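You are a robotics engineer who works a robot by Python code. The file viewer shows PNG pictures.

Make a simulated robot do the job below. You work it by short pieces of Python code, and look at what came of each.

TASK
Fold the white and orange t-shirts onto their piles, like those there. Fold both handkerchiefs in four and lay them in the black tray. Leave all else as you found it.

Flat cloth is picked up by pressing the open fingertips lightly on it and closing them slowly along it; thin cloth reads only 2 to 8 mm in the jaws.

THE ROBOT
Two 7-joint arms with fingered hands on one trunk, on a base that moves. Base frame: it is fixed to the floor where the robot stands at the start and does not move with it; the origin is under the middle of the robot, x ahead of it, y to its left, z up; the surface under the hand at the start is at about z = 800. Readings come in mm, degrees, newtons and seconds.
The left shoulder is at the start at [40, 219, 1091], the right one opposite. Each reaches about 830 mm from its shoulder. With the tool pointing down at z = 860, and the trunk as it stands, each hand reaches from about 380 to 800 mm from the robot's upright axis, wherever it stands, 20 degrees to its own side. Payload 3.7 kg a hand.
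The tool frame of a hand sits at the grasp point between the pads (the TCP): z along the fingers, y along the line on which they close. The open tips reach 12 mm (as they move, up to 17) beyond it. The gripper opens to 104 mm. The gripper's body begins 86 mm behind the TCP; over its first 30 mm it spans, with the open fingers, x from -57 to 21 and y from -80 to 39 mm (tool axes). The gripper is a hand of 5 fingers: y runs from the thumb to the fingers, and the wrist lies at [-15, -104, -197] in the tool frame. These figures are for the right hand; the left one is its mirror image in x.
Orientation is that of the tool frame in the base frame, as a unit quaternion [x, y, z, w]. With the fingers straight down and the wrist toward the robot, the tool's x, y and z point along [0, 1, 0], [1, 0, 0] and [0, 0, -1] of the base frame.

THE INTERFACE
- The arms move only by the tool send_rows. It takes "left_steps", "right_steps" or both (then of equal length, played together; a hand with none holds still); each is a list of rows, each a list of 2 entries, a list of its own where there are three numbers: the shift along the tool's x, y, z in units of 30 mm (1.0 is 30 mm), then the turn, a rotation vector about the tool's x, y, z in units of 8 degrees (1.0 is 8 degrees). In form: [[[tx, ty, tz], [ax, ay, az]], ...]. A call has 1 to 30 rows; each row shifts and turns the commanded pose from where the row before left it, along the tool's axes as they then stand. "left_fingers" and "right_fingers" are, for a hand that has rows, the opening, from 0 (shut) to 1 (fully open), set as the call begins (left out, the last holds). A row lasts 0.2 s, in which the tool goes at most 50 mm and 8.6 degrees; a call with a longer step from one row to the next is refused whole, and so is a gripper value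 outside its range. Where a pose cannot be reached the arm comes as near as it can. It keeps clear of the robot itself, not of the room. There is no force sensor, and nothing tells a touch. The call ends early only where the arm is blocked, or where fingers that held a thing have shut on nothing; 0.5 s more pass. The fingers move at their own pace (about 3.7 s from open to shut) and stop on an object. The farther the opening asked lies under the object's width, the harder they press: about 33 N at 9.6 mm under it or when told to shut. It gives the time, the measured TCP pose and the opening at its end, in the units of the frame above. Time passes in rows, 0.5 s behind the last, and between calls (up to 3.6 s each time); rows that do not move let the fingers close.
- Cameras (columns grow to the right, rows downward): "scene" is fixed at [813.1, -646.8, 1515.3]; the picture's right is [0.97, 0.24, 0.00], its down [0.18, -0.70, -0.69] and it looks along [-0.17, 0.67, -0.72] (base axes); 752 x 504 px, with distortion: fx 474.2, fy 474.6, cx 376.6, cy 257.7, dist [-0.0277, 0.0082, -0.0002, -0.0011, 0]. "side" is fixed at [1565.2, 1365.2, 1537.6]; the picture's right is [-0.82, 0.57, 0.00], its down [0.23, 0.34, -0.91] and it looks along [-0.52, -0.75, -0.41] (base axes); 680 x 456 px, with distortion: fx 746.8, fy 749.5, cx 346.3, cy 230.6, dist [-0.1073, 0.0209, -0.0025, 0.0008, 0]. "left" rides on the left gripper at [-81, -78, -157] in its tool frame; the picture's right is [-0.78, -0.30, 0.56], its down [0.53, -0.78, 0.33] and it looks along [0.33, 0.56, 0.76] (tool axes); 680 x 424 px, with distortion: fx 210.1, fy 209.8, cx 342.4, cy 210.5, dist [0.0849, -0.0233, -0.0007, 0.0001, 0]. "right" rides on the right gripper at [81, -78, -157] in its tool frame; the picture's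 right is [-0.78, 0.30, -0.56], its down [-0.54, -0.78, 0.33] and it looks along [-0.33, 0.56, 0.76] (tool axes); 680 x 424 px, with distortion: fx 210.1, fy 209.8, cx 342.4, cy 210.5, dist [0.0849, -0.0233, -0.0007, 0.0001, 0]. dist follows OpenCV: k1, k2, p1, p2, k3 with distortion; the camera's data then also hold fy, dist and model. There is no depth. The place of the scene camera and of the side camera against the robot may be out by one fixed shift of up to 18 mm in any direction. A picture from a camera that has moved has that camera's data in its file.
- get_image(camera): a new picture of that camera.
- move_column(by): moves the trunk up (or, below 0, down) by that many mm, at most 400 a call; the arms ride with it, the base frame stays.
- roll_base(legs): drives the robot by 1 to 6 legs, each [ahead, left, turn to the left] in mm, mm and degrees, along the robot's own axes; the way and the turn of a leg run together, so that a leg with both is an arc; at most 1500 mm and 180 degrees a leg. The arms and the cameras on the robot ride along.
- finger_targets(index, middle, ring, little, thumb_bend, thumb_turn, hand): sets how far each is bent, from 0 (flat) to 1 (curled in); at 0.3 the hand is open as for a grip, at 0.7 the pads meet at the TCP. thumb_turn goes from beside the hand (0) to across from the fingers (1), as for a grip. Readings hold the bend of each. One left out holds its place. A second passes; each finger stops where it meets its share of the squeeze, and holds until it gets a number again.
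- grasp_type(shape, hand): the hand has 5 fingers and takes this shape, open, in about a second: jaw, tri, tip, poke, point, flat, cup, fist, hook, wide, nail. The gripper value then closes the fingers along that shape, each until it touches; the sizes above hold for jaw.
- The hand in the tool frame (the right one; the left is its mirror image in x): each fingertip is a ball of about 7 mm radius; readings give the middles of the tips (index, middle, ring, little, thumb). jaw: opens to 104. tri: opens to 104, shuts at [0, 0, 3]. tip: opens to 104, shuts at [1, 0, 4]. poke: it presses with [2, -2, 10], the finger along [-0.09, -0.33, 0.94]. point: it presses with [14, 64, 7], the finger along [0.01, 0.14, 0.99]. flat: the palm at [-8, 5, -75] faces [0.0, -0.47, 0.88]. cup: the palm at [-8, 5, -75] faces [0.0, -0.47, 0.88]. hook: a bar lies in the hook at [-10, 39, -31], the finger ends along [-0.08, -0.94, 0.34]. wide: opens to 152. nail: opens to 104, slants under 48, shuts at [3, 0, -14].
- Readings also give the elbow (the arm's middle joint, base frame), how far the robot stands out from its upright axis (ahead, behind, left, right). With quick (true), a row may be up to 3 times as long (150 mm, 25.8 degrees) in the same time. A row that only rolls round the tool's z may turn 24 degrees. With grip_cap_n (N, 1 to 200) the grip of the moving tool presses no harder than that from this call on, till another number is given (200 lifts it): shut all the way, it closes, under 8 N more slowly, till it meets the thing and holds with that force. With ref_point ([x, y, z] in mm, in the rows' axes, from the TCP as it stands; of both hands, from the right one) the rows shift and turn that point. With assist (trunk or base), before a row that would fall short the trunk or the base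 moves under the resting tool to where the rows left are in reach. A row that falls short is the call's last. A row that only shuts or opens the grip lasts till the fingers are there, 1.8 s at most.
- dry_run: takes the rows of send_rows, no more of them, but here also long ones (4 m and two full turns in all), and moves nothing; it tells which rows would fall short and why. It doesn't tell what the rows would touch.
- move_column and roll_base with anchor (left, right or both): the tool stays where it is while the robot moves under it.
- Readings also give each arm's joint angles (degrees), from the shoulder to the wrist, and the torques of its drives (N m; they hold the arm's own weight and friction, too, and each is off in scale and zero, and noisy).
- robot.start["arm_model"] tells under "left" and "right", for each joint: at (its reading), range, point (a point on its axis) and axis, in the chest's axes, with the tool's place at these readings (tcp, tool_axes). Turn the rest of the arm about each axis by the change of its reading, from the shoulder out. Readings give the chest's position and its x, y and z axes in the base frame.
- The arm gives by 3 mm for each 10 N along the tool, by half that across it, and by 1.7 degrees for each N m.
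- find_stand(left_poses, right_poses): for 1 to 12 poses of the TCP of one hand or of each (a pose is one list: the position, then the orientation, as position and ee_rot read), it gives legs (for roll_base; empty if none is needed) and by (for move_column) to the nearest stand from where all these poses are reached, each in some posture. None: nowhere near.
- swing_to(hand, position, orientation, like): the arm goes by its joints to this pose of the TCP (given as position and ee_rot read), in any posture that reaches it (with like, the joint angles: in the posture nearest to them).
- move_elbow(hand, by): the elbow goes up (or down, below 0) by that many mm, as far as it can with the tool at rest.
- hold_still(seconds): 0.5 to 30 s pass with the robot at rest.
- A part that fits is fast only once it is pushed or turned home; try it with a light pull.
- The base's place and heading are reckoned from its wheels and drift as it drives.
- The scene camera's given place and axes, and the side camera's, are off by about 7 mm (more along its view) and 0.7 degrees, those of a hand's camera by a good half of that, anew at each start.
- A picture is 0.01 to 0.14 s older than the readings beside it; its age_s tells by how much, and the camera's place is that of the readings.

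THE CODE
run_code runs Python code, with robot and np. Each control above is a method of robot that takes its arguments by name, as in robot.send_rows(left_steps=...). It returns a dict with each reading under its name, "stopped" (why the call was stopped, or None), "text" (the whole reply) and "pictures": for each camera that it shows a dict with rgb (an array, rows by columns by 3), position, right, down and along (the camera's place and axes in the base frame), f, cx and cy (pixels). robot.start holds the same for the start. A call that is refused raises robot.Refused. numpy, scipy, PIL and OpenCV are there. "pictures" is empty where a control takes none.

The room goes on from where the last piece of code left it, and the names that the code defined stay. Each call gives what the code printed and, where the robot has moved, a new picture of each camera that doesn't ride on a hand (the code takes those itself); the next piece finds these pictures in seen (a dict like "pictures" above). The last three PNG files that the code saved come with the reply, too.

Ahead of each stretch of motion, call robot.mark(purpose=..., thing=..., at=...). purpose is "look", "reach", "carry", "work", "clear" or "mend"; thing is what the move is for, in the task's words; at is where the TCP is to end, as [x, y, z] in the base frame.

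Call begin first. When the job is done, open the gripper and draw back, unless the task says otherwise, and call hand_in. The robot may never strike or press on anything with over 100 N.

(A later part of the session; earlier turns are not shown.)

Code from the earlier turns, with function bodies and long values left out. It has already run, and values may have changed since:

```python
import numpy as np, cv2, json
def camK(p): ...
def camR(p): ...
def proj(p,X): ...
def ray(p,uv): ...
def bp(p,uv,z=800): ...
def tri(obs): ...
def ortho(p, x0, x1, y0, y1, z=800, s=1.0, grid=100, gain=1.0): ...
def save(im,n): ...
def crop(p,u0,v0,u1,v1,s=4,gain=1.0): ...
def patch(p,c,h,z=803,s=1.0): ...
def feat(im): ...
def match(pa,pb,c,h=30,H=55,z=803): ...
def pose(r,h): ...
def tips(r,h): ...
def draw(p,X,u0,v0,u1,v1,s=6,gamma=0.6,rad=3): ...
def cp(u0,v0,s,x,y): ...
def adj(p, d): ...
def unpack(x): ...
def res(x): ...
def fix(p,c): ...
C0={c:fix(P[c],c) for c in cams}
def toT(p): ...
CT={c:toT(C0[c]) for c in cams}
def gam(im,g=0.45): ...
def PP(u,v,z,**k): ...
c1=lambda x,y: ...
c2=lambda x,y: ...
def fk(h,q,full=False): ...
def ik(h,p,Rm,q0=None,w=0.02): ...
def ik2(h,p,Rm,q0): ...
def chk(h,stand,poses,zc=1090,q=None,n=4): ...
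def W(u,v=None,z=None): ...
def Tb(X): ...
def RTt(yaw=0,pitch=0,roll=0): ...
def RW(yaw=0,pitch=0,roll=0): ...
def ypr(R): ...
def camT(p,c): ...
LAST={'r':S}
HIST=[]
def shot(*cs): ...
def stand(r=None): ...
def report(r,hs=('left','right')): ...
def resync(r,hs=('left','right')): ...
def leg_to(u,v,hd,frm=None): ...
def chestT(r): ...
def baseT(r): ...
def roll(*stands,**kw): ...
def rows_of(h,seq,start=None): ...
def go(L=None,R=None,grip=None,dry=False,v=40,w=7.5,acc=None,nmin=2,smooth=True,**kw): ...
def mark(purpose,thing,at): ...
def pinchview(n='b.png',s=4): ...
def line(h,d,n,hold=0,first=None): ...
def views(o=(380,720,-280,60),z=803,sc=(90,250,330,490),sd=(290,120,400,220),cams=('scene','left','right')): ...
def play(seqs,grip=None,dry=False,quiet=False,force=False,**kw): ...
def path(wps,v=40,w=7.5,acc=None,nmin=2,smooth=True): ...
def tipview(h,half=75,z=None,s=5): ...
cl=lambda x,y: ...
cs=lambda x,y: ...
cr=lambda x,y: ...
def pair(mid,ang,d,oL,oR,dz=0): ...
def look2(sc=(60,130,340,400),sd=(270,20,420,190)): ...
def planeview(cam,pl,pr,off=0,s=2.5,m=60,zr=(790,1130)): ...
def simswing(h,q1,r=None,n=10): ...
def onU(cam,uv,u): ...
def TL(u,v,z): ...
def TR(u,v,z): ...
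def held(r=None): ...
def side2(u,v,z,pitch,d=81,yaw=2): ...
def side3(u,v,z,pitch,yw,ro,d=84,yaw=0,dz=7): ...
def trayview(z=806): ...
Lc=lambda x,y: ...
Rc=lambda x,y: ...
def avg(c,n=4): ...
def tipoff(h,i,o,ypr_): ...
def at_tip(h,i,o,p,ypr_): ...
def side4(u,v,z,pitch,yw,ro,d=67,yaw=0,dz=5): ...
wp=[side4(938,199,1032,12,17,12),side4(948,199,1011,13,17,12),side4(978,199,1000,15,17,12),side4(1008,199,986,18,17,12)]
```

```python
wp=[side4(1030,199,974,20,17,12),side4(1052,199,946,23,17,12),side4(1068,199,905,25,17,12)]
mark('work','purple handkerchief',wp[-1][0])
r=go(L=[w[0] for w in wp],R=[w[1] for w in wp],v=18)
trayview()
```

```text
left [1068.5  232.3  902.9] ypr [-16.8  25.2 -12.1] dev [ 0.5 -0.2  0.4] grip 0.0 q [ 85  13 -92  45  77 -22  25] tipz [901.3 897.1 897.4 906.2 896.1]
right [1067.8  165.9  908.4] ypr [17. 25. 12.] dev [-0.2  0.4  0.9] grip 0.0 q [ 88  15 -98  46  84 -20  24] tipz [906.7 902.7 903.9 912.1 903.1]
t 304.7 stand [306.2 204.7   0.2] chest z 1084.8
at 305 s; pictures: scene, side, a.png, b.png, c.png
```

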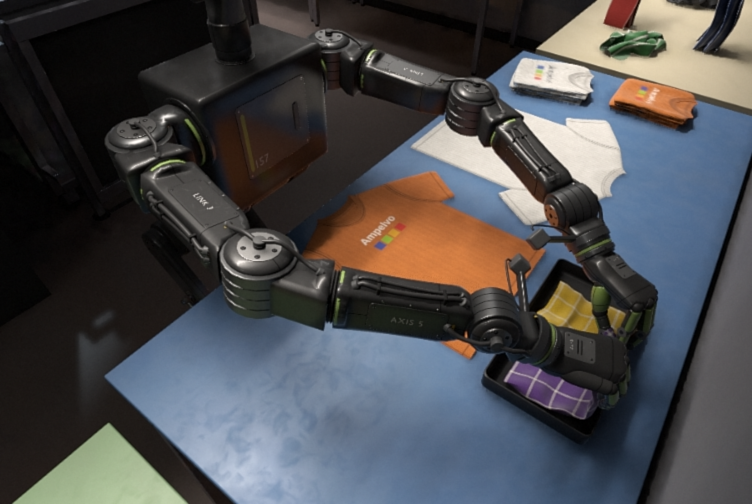

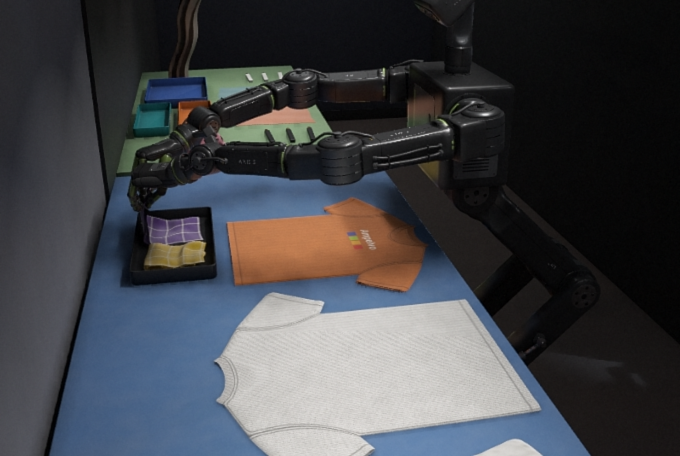

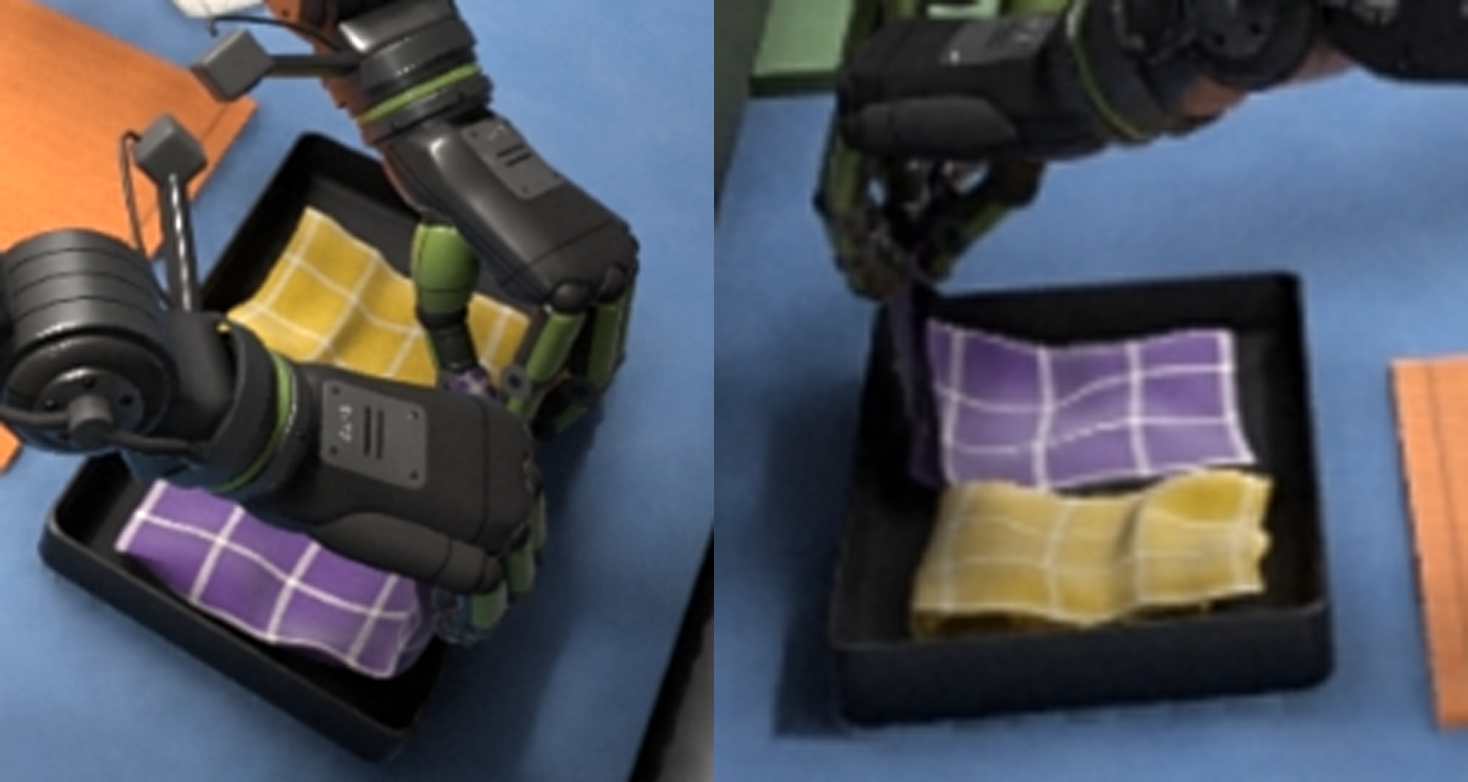

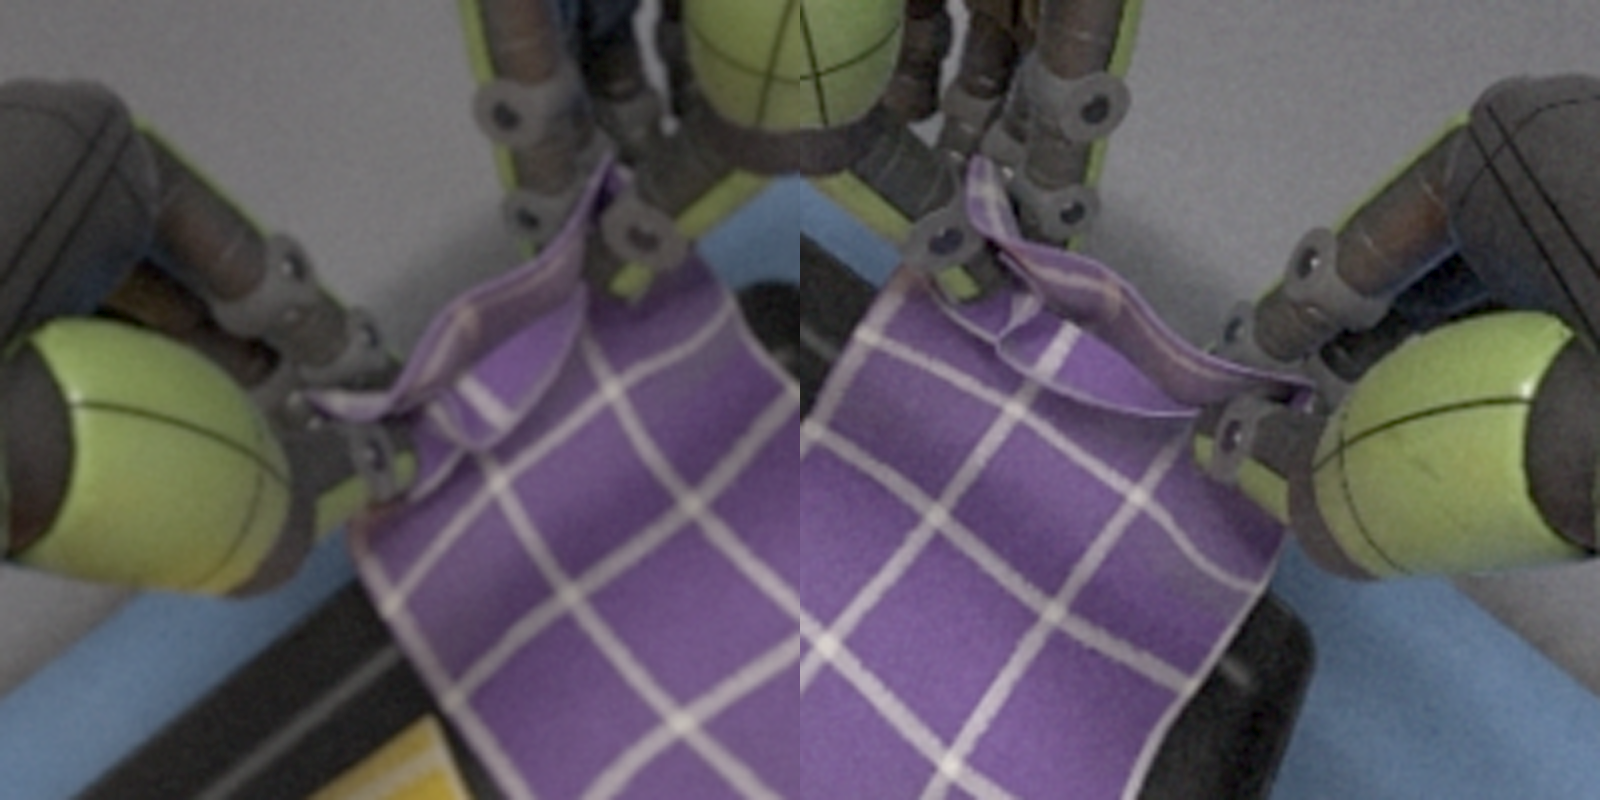

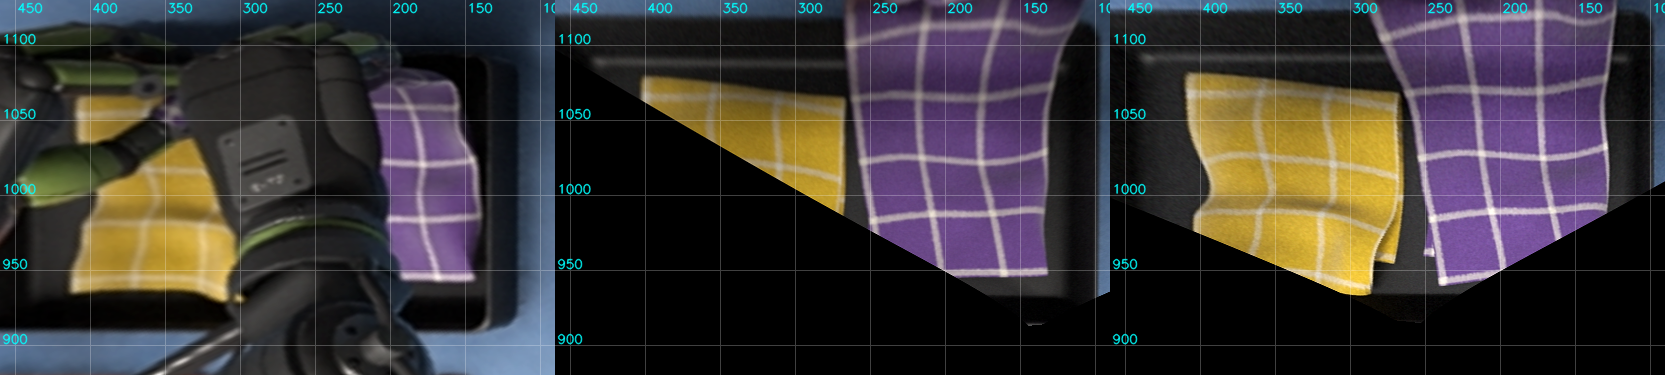

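```python
wp=[side4(1050,198,886,23,17,12,yaw=1),side4(1020,197,860,20,17,11,yaw=2),side4(992,196.5,833,17,17,11,yaw=2)]
mark('work','purple handkerchief',wp[-1][0])
r=go(L=[w[0] for w in wp],R=[w[1] for w in wp],v=18)
trayview(812)
```

```text
left [990.7 229.4 830.9] ypr [-14.9  17.1 -10.8] dev [-0.1 -0.5  0.4] grip 0.0 q [ 82  21 -95  68  49 -32  58] tipz [828.9 825.1 825.8 835.2 825.6]
right [993.8 163.  836. ] ypr [18.8 17.1 10.8] dev [ 0.6 -0.   0.5] grip 0.0 q [  86   23 -103   67   62  -24   50] tipz [833.5 830.1 831.6 840.4 831.4]
t 307.4 stand [306.2 204.7   0.2] chest z 1085.6
at 307 s; pictures: scene, side, a.png, b.png, c.png
```

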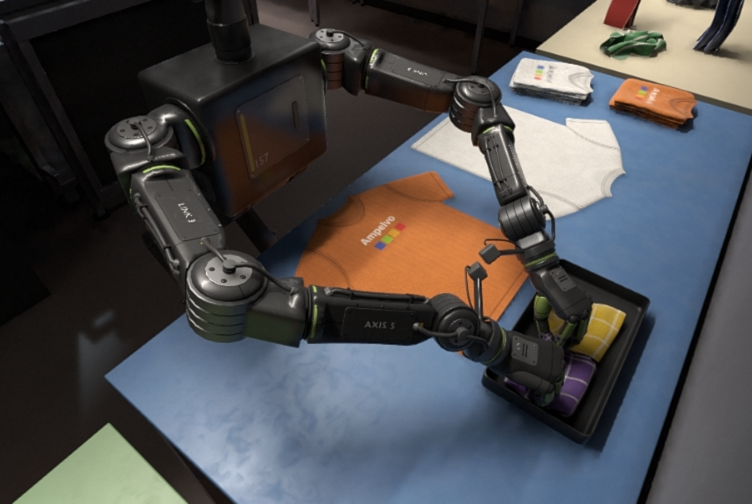

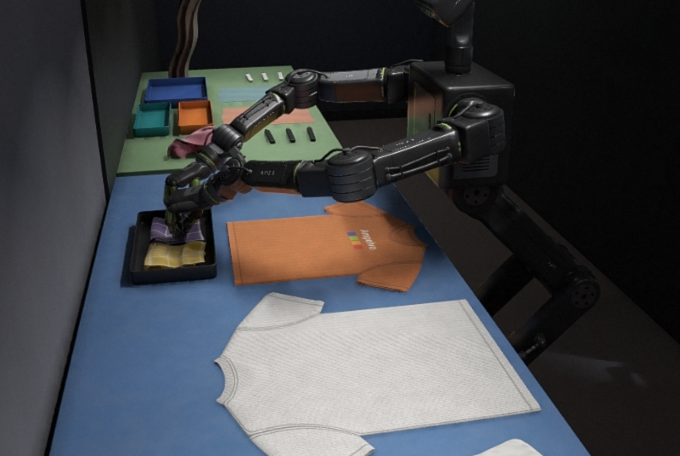

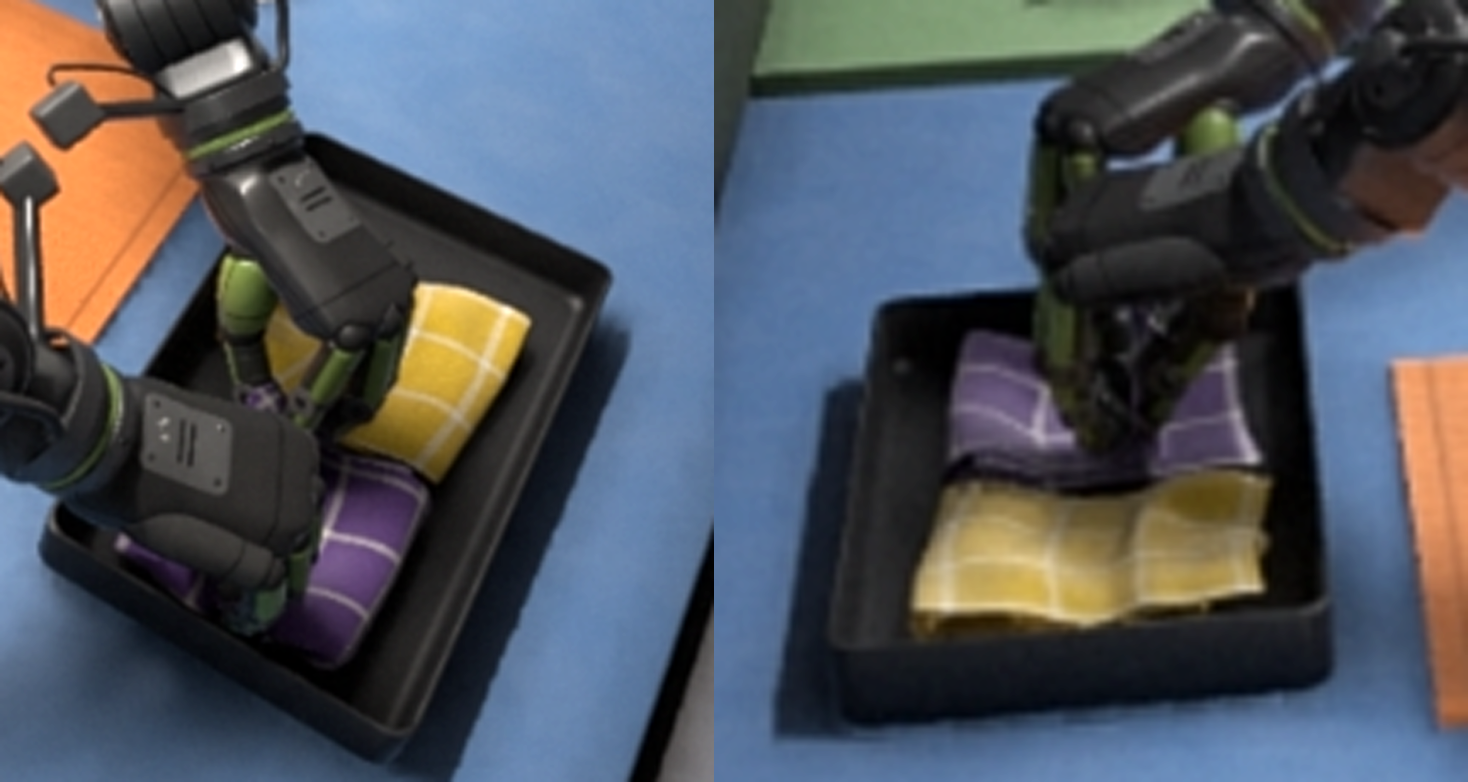

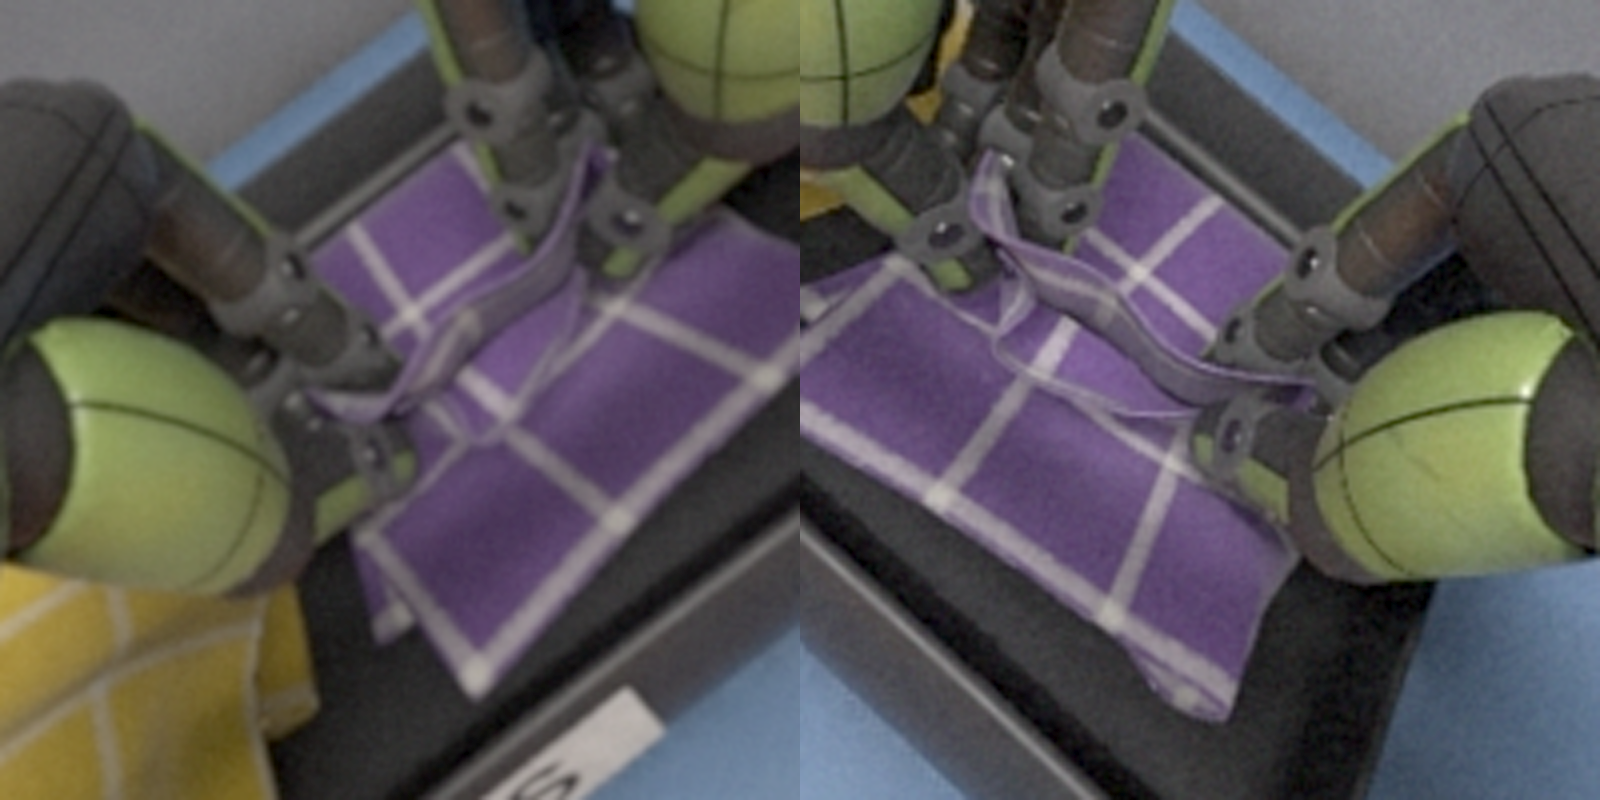

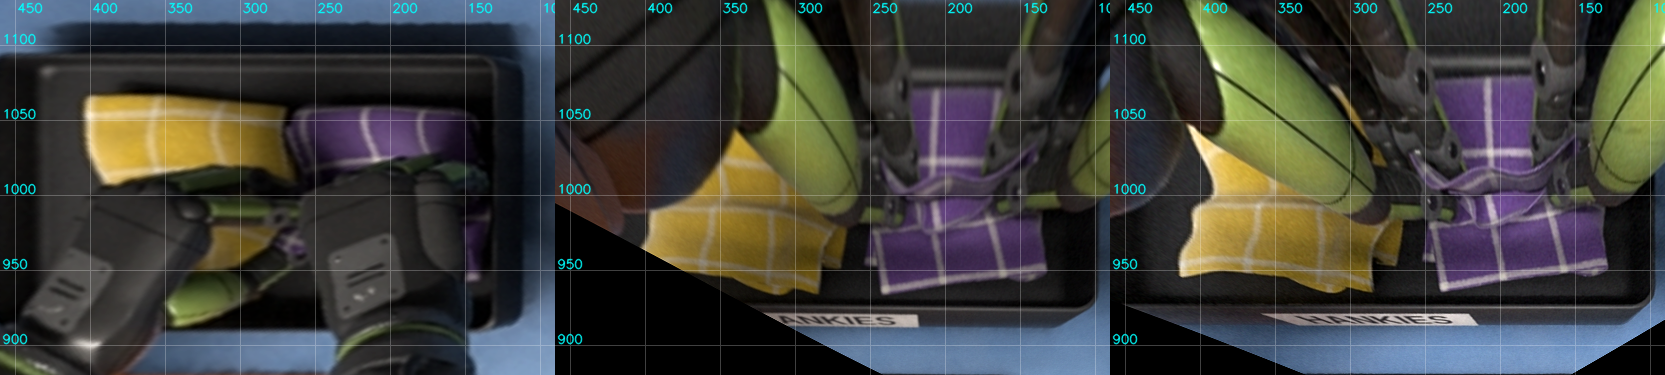

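```python
wp=side4(986,196.5,835,17,17,11,yaw=2)
mark('clear','purple handkerchief',wp[0])
r=play({h:line(h,(-6,0,2),6) for h in ('left','right')},grip=28)
shot('left','right'); pinchview(s=4)
```

```text
left [984.8 228.5 832.8] ypr [-14.9  17.  -10.8] dev [-0.  -1.5  0.3] grip 27.8 q [ 82  22 -95  70  47 -33  60] tipz [836.5 833.3 833.8 843.9 823.8]
right [987.6 162.8 837.4] ypr [19.  17.2 10.7] dev [ 0.4 -0.2 -0.1] grip 30.2 q [  86   24 -103   69   59  -25   52] tipz [840.5 837.7 838.3 848.  828.1]
t 308.9 stand [306.2 204.7   0.2] chest z 1085.6
at 309 s; pictures: scene, side, b.png
```

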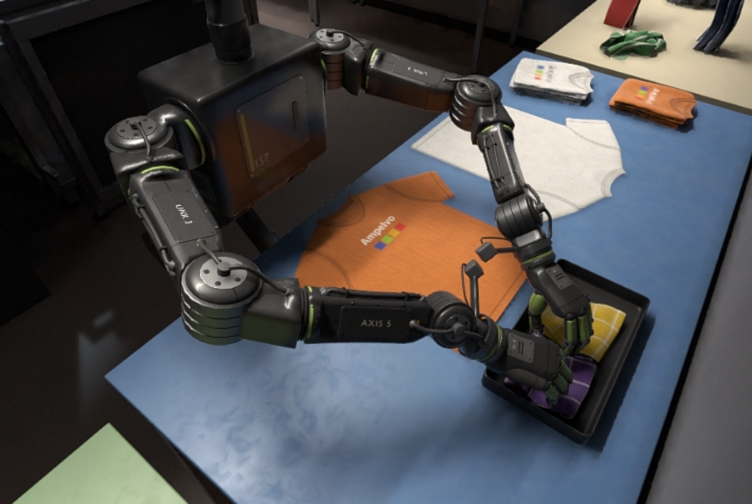

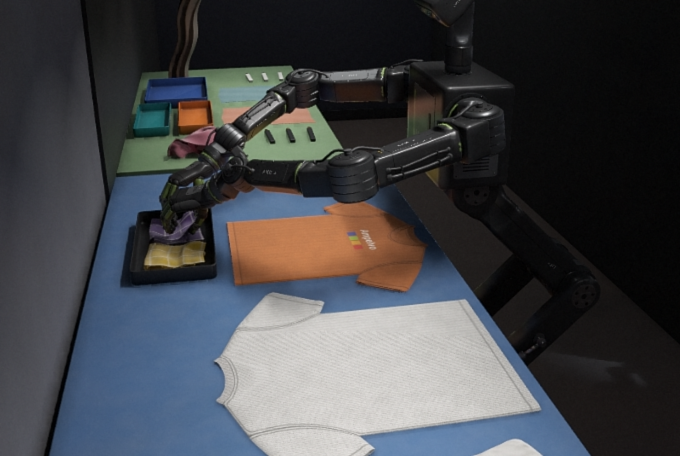

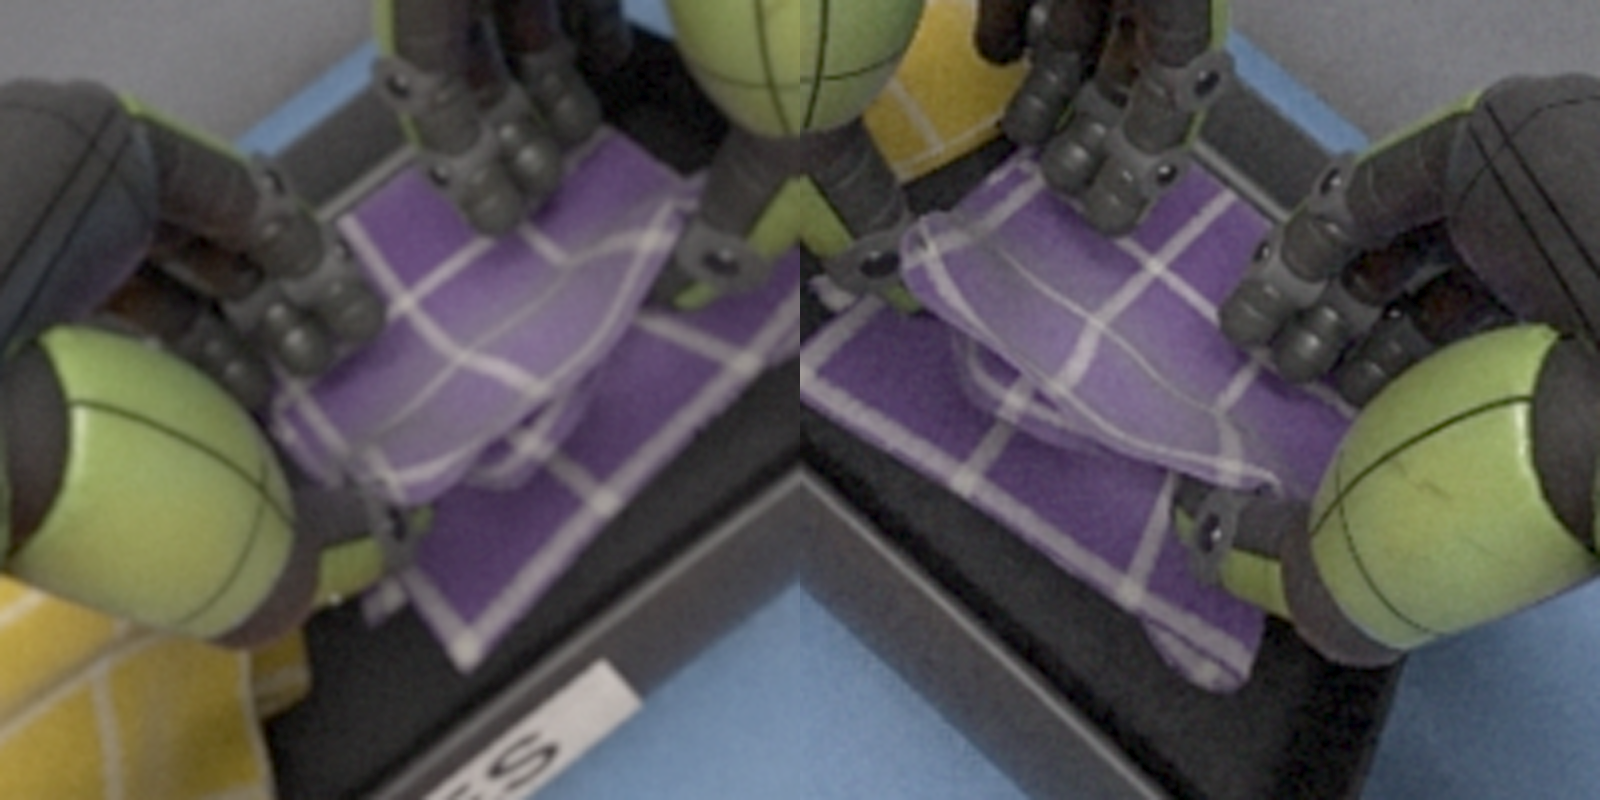

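```python
wp=[side4(968,196.5,842,17,17,11,yaw=2),side4(950,196.5,862,17,17,11,yaw=2),side4(928,196.5,900,16,15,10,d=80,yaw=2),side4(900,196.5,940,15,12,8,d=105,yaw=1)]
mark('clear','purple handkerchief',wp[-1][0])
r=go(L=[w[0] for w in wp],R=[w[1] for w in wp],v=20)
trayview(812)
```

```text
left [898.8 248.2 938.3] ypr [-10.7  15.1  -8.2] dev [-0.2 -0.8  0.8] grip 27.8 q [ 92  33 -90  99  48 -58  71] tipz [941.  938.6 939.7 950.5 929.9]
right [900.7 144.3 942. ] ypr [12.9 14.8  8.2] dev [-0.2  0.3 -0.5] grip 30.2 q [ 98  36 -98  99  53 -51  69] tipz [943.9 941.9 943.1 953.7 933.5]
t 311.4 stand [306.2 204.7   0.2] chest z 1085.4
at 311 s; pictures: scene, side, a.png, b.png, c.png
```

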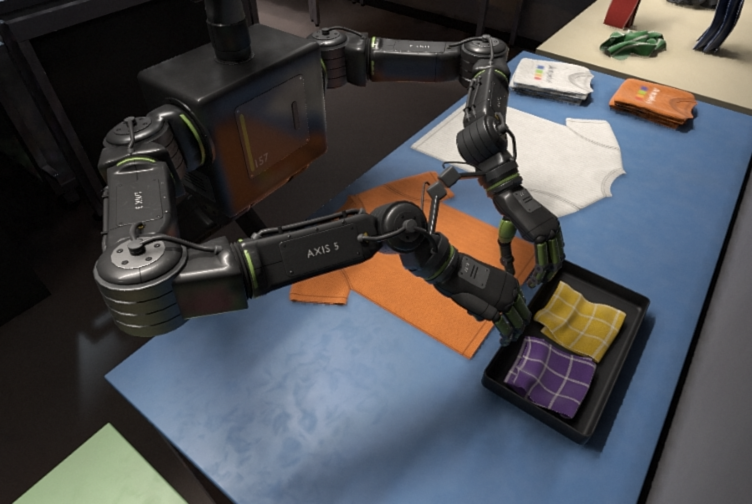

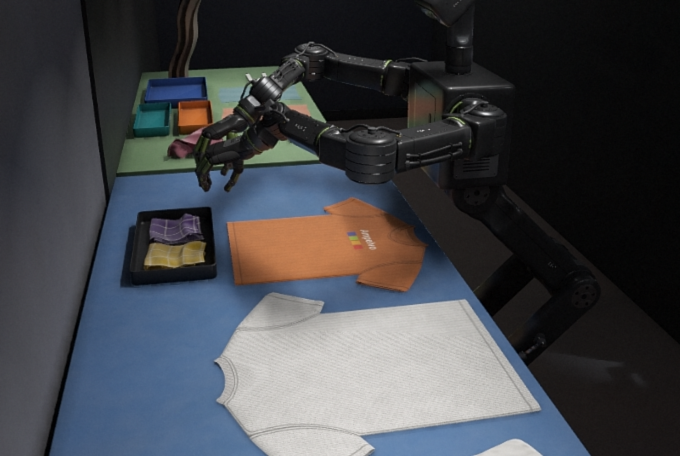

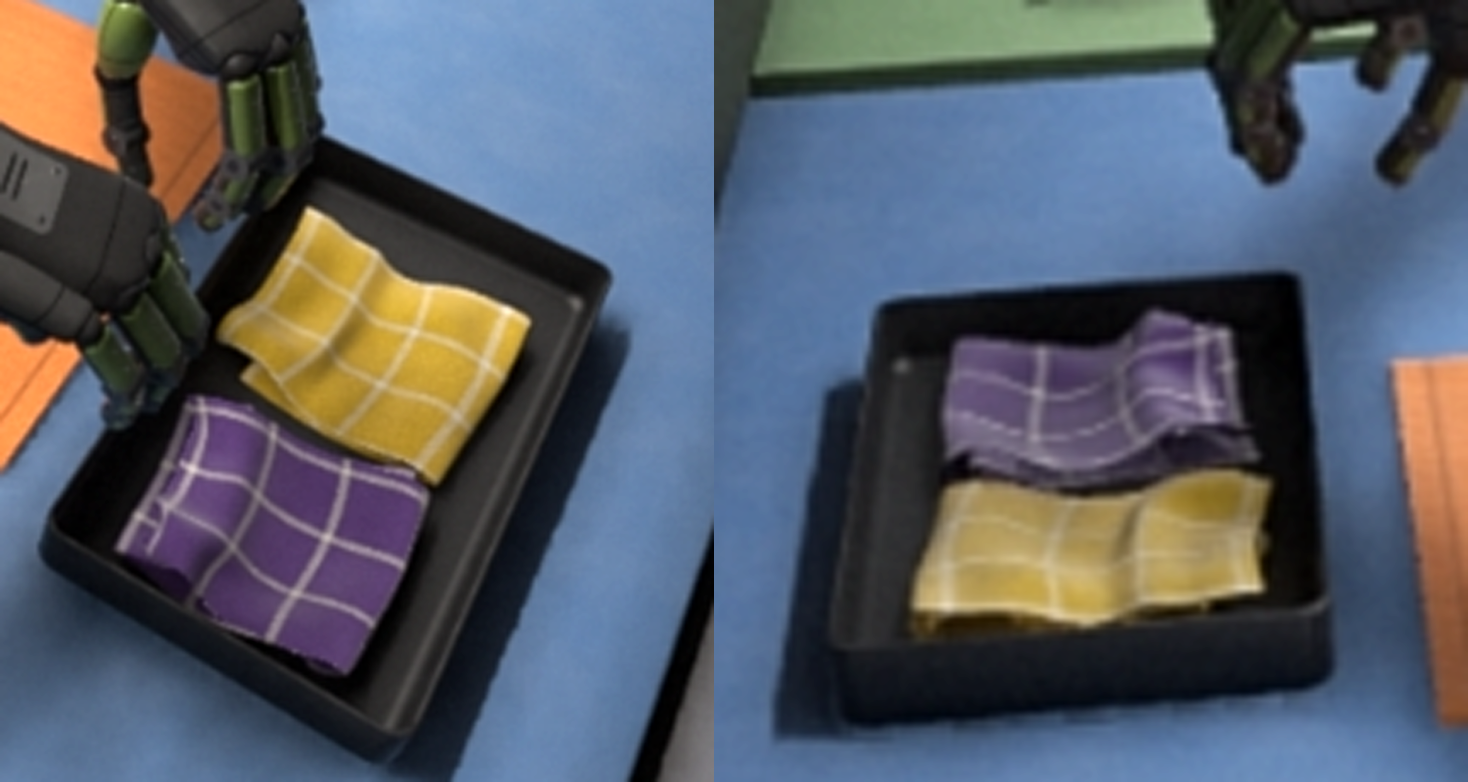

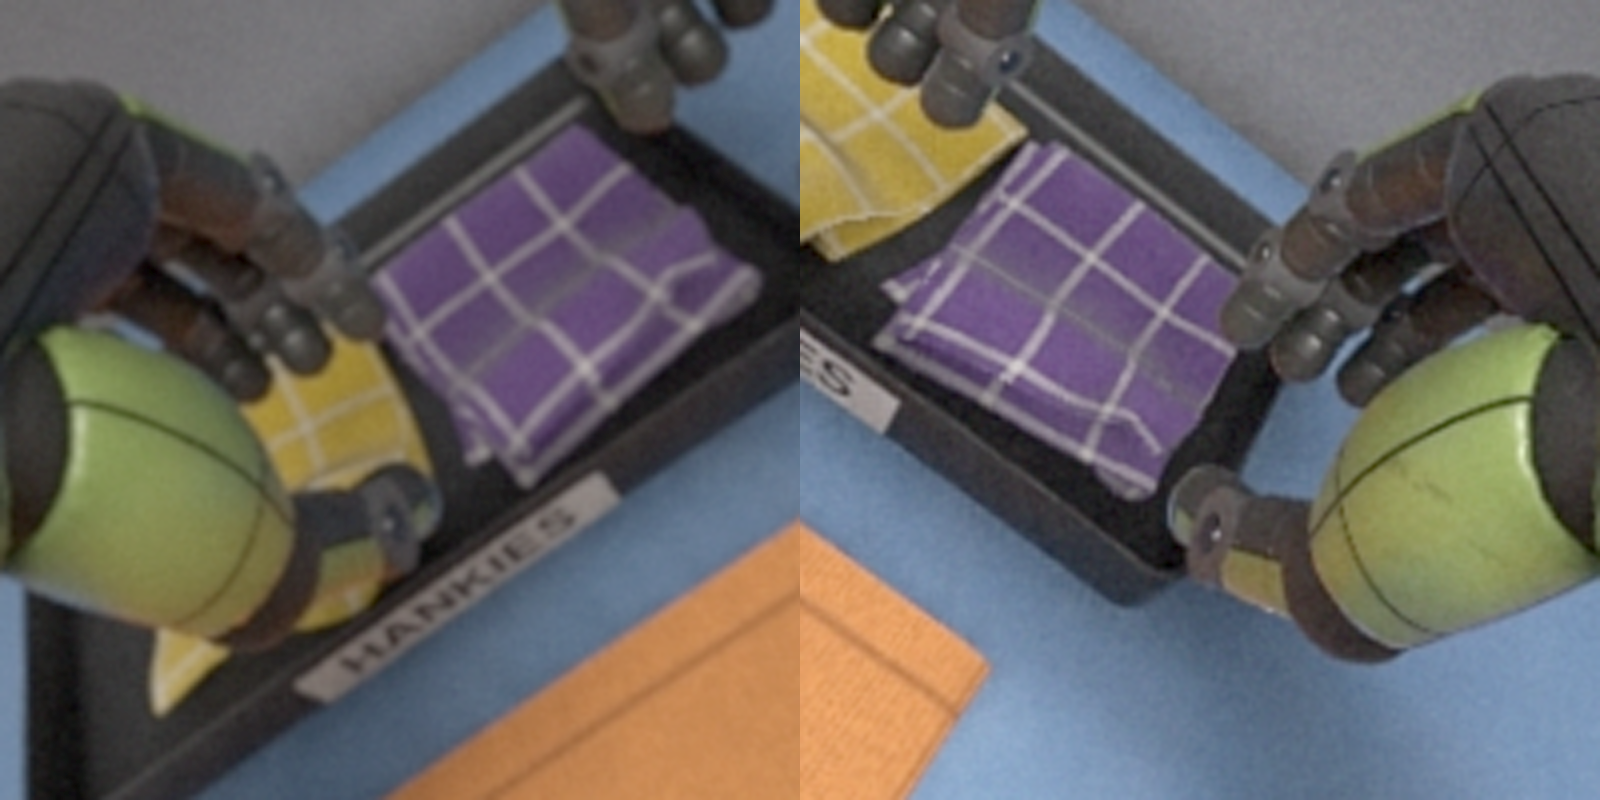

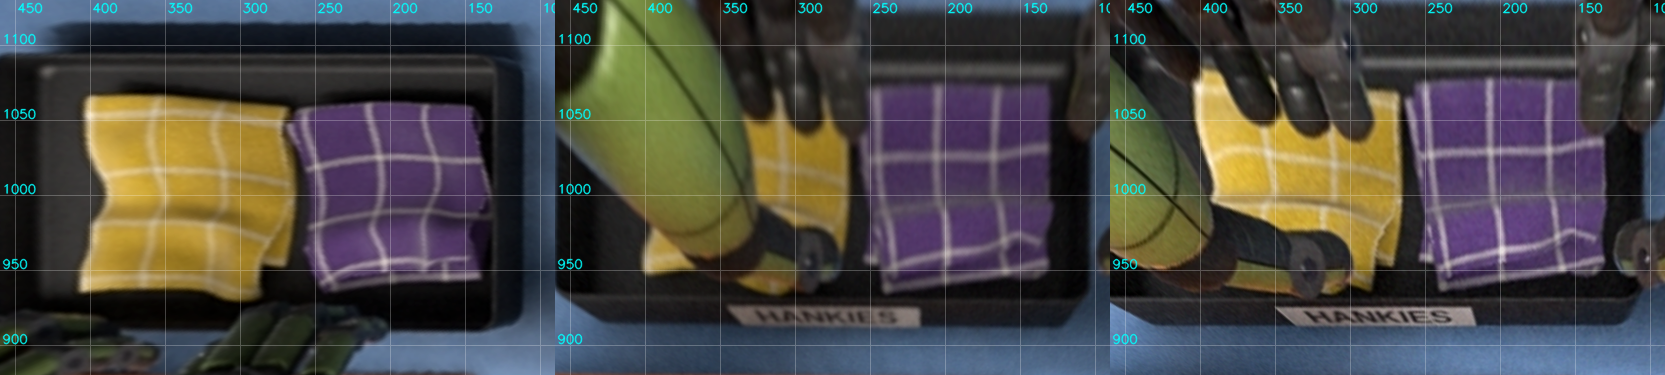

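```python
for c in ('scene','side','left','right'): avg(c,8)
def cropat(c,X,hw,hh,s,gain=1.0):
    x,y=proj(CT[c],np.array([X],float))[0]; x=int(x);y=int(y)
    H,Wd=CT[c]['rgb'].shape[:2]; x0=int(np.clip(x-hw,0,Wd-2*hw)); y0=int(np.clip(y-hh,0,H-2*hh))
    print(c,'crop',x0,y0,s)
    return crop(CT[c],x0,y0,x0+2*hw,y0+2*hh,s=s,gain=gain)
save(gam(np.hstack([cropat('left',(990,190,815),55,55,7.5),cropat('right',(990,190,815),55,55,7.5)]),0.75),'a.png')
save(gam(np.hstack([cropat('scene',(1000,260,815),75,75,5.6),cropat('side',(1000,260,815),42,42,10)]),0.75),'b.png')
```

```text
left crop 334 170 7.5
right crop 243 177 7.5
scene crop 488 272 5.6
side crop 132 197 10
at 311 s; pictures: a.png, b.png
```

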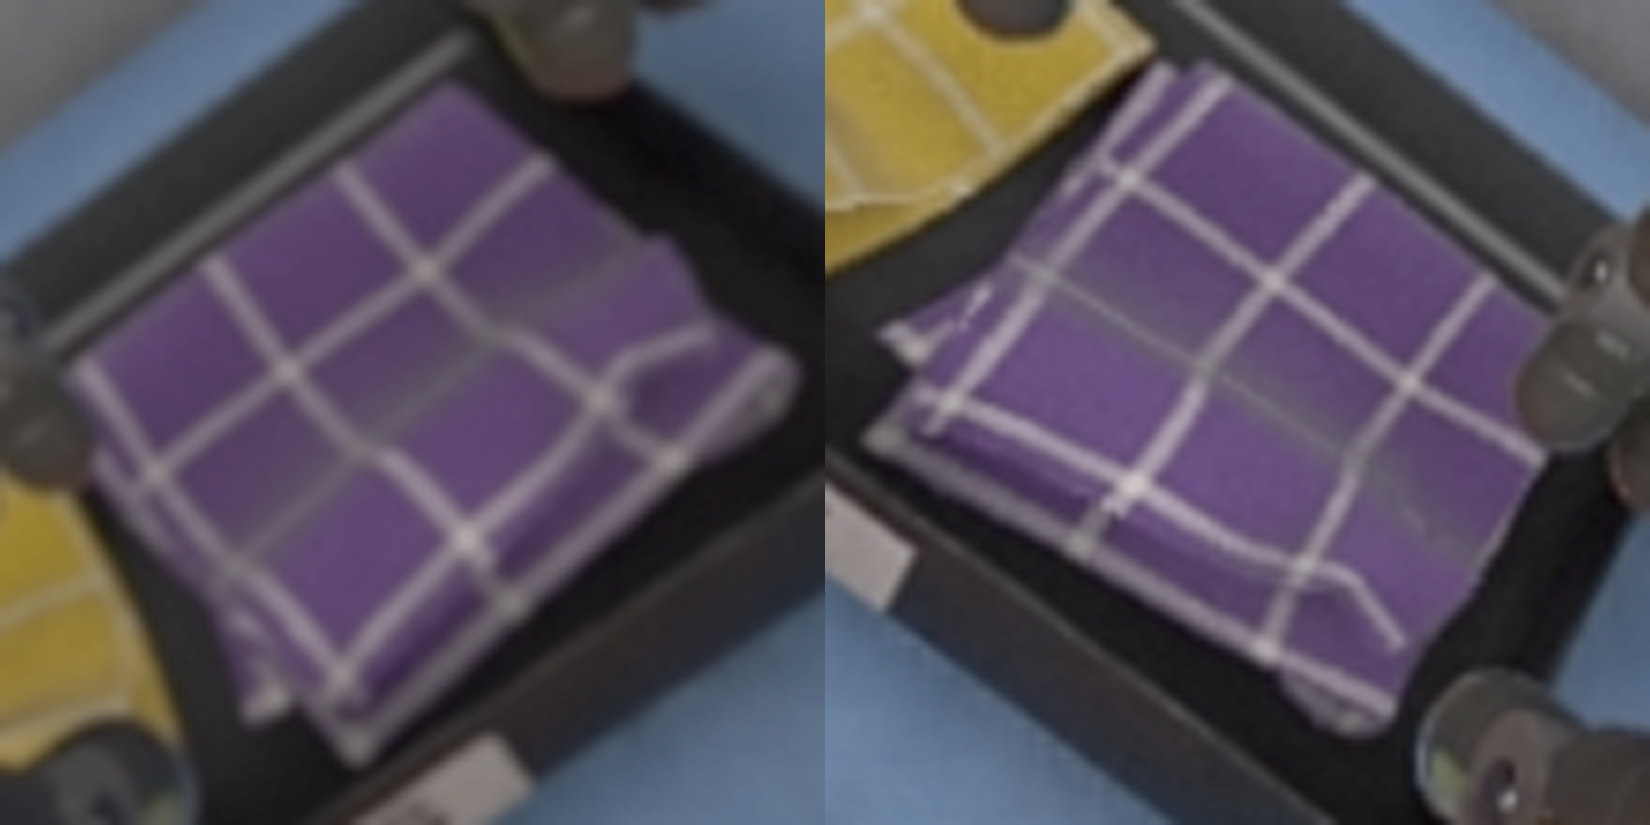

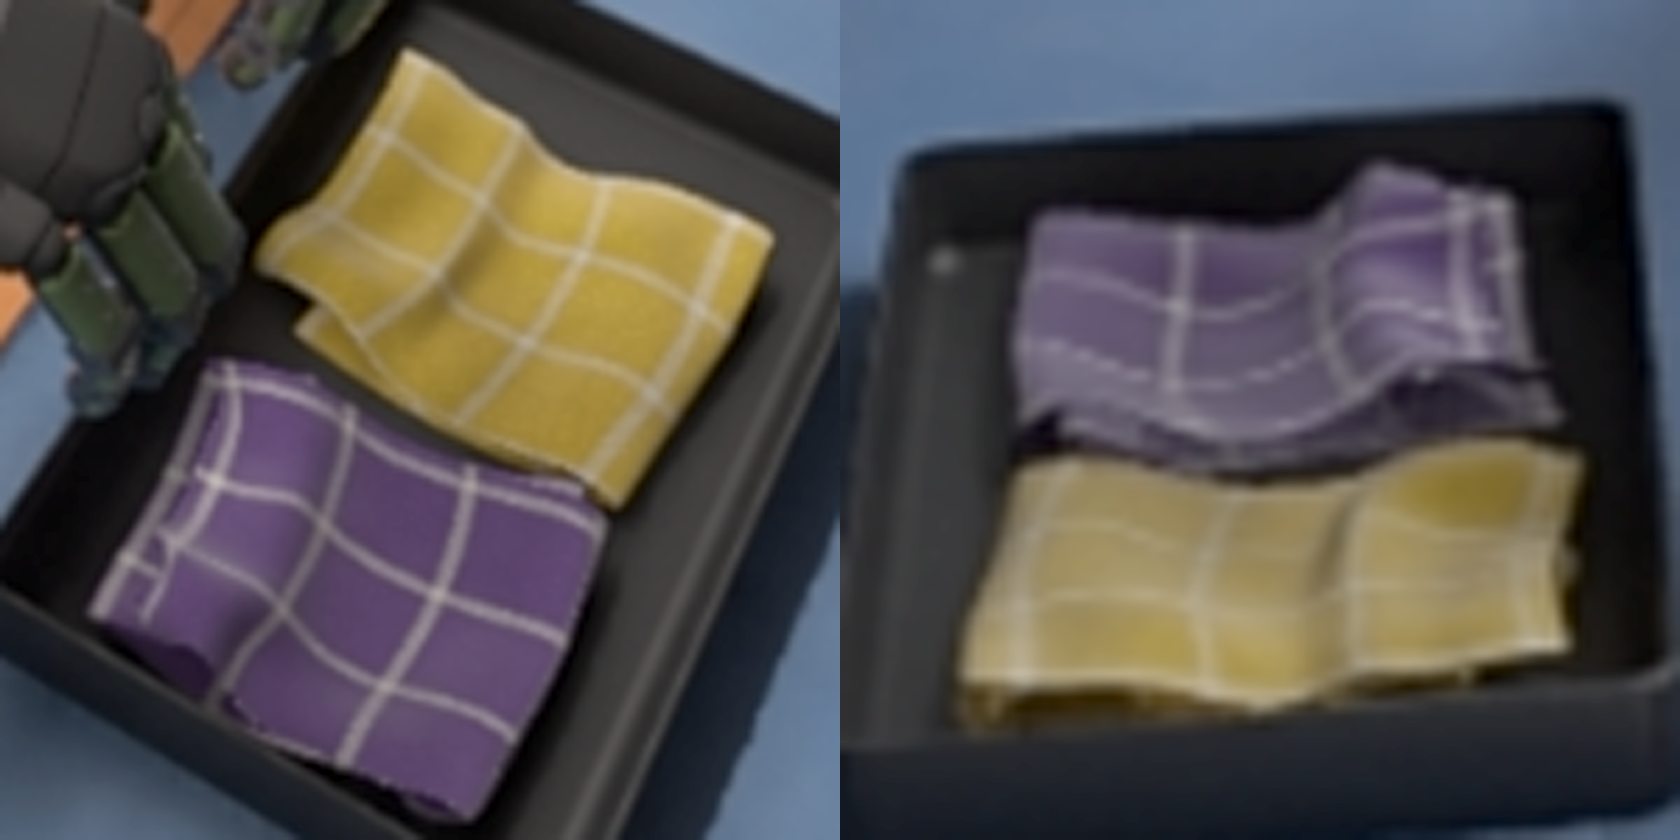

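```python
pts={'A':((468,540),(307,487)),'B':((602,400),(478,565)),'C':((343,678),(125,405)),'D':((375,452),(378,372)),'E':((288,373),(450,282)),'F':((427,270),(585,383)),'tube':((710,333),(575,643)),'bot':((512,603),(255,545)),'bot2':((672,460),(443,650)),'corner':((355,748),(60,440)),'c1':((262,700),(88,345))}
for k,(a,b) in pts.items():
    X,e=tri([(CT['left'],cp(334,170,7.5,*a)),(CT['right'],cp(243,177,7.5,*b))]); print(k,X.round(0),np.round(e,1))
```

```text
A [962. 199. 812.] [0.7 0.7]
B [963. 163. 823.] [1.1 1.1]
C [949. 234. 816.] [0.6 0.6]
D [984. 203. 824.] [1.5 1.5]
E [1031.  207.  808.] [1.4 1.4]
F [1029.  167.  811.] [1.5 1.5]
tube [968. 137. 814.] [1.4 1.4]
bot [950. 199. 804.] [0.6 0.6]
bot2 [958. 157. 800.] [0.9 0.9]
corner [946. 241. 800.] [0.4 0.4]
c1 [967. 252. 800.] [0.1 0.1]
at 311 s; pictures: none, as the robot has not moved
```

```python
save(gam(cv2.resize(np.vstack([CT['left']['rgb'],CT['right']['rgb']]),None,fx=1.8,fy=1.8,interpolation=cv2.INTER_CUBIC),0.8),'b.png')
print(len(HIST)); print(type(C0), C0.keys() if hasattr(C0,'keys') else '')
A=crop(CT['side'],190,170,560,456,s=4.4); save(A,'a.png')
A=crop(C0['scene'],270,40,720,380,s=3.6); save(A,'c.png')
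```

```text
432
<class 'dict'> dict_keys(['scene', 'side', 'left', 'right'])
at 311 s; pictures: b.png, a.png, c.png
```

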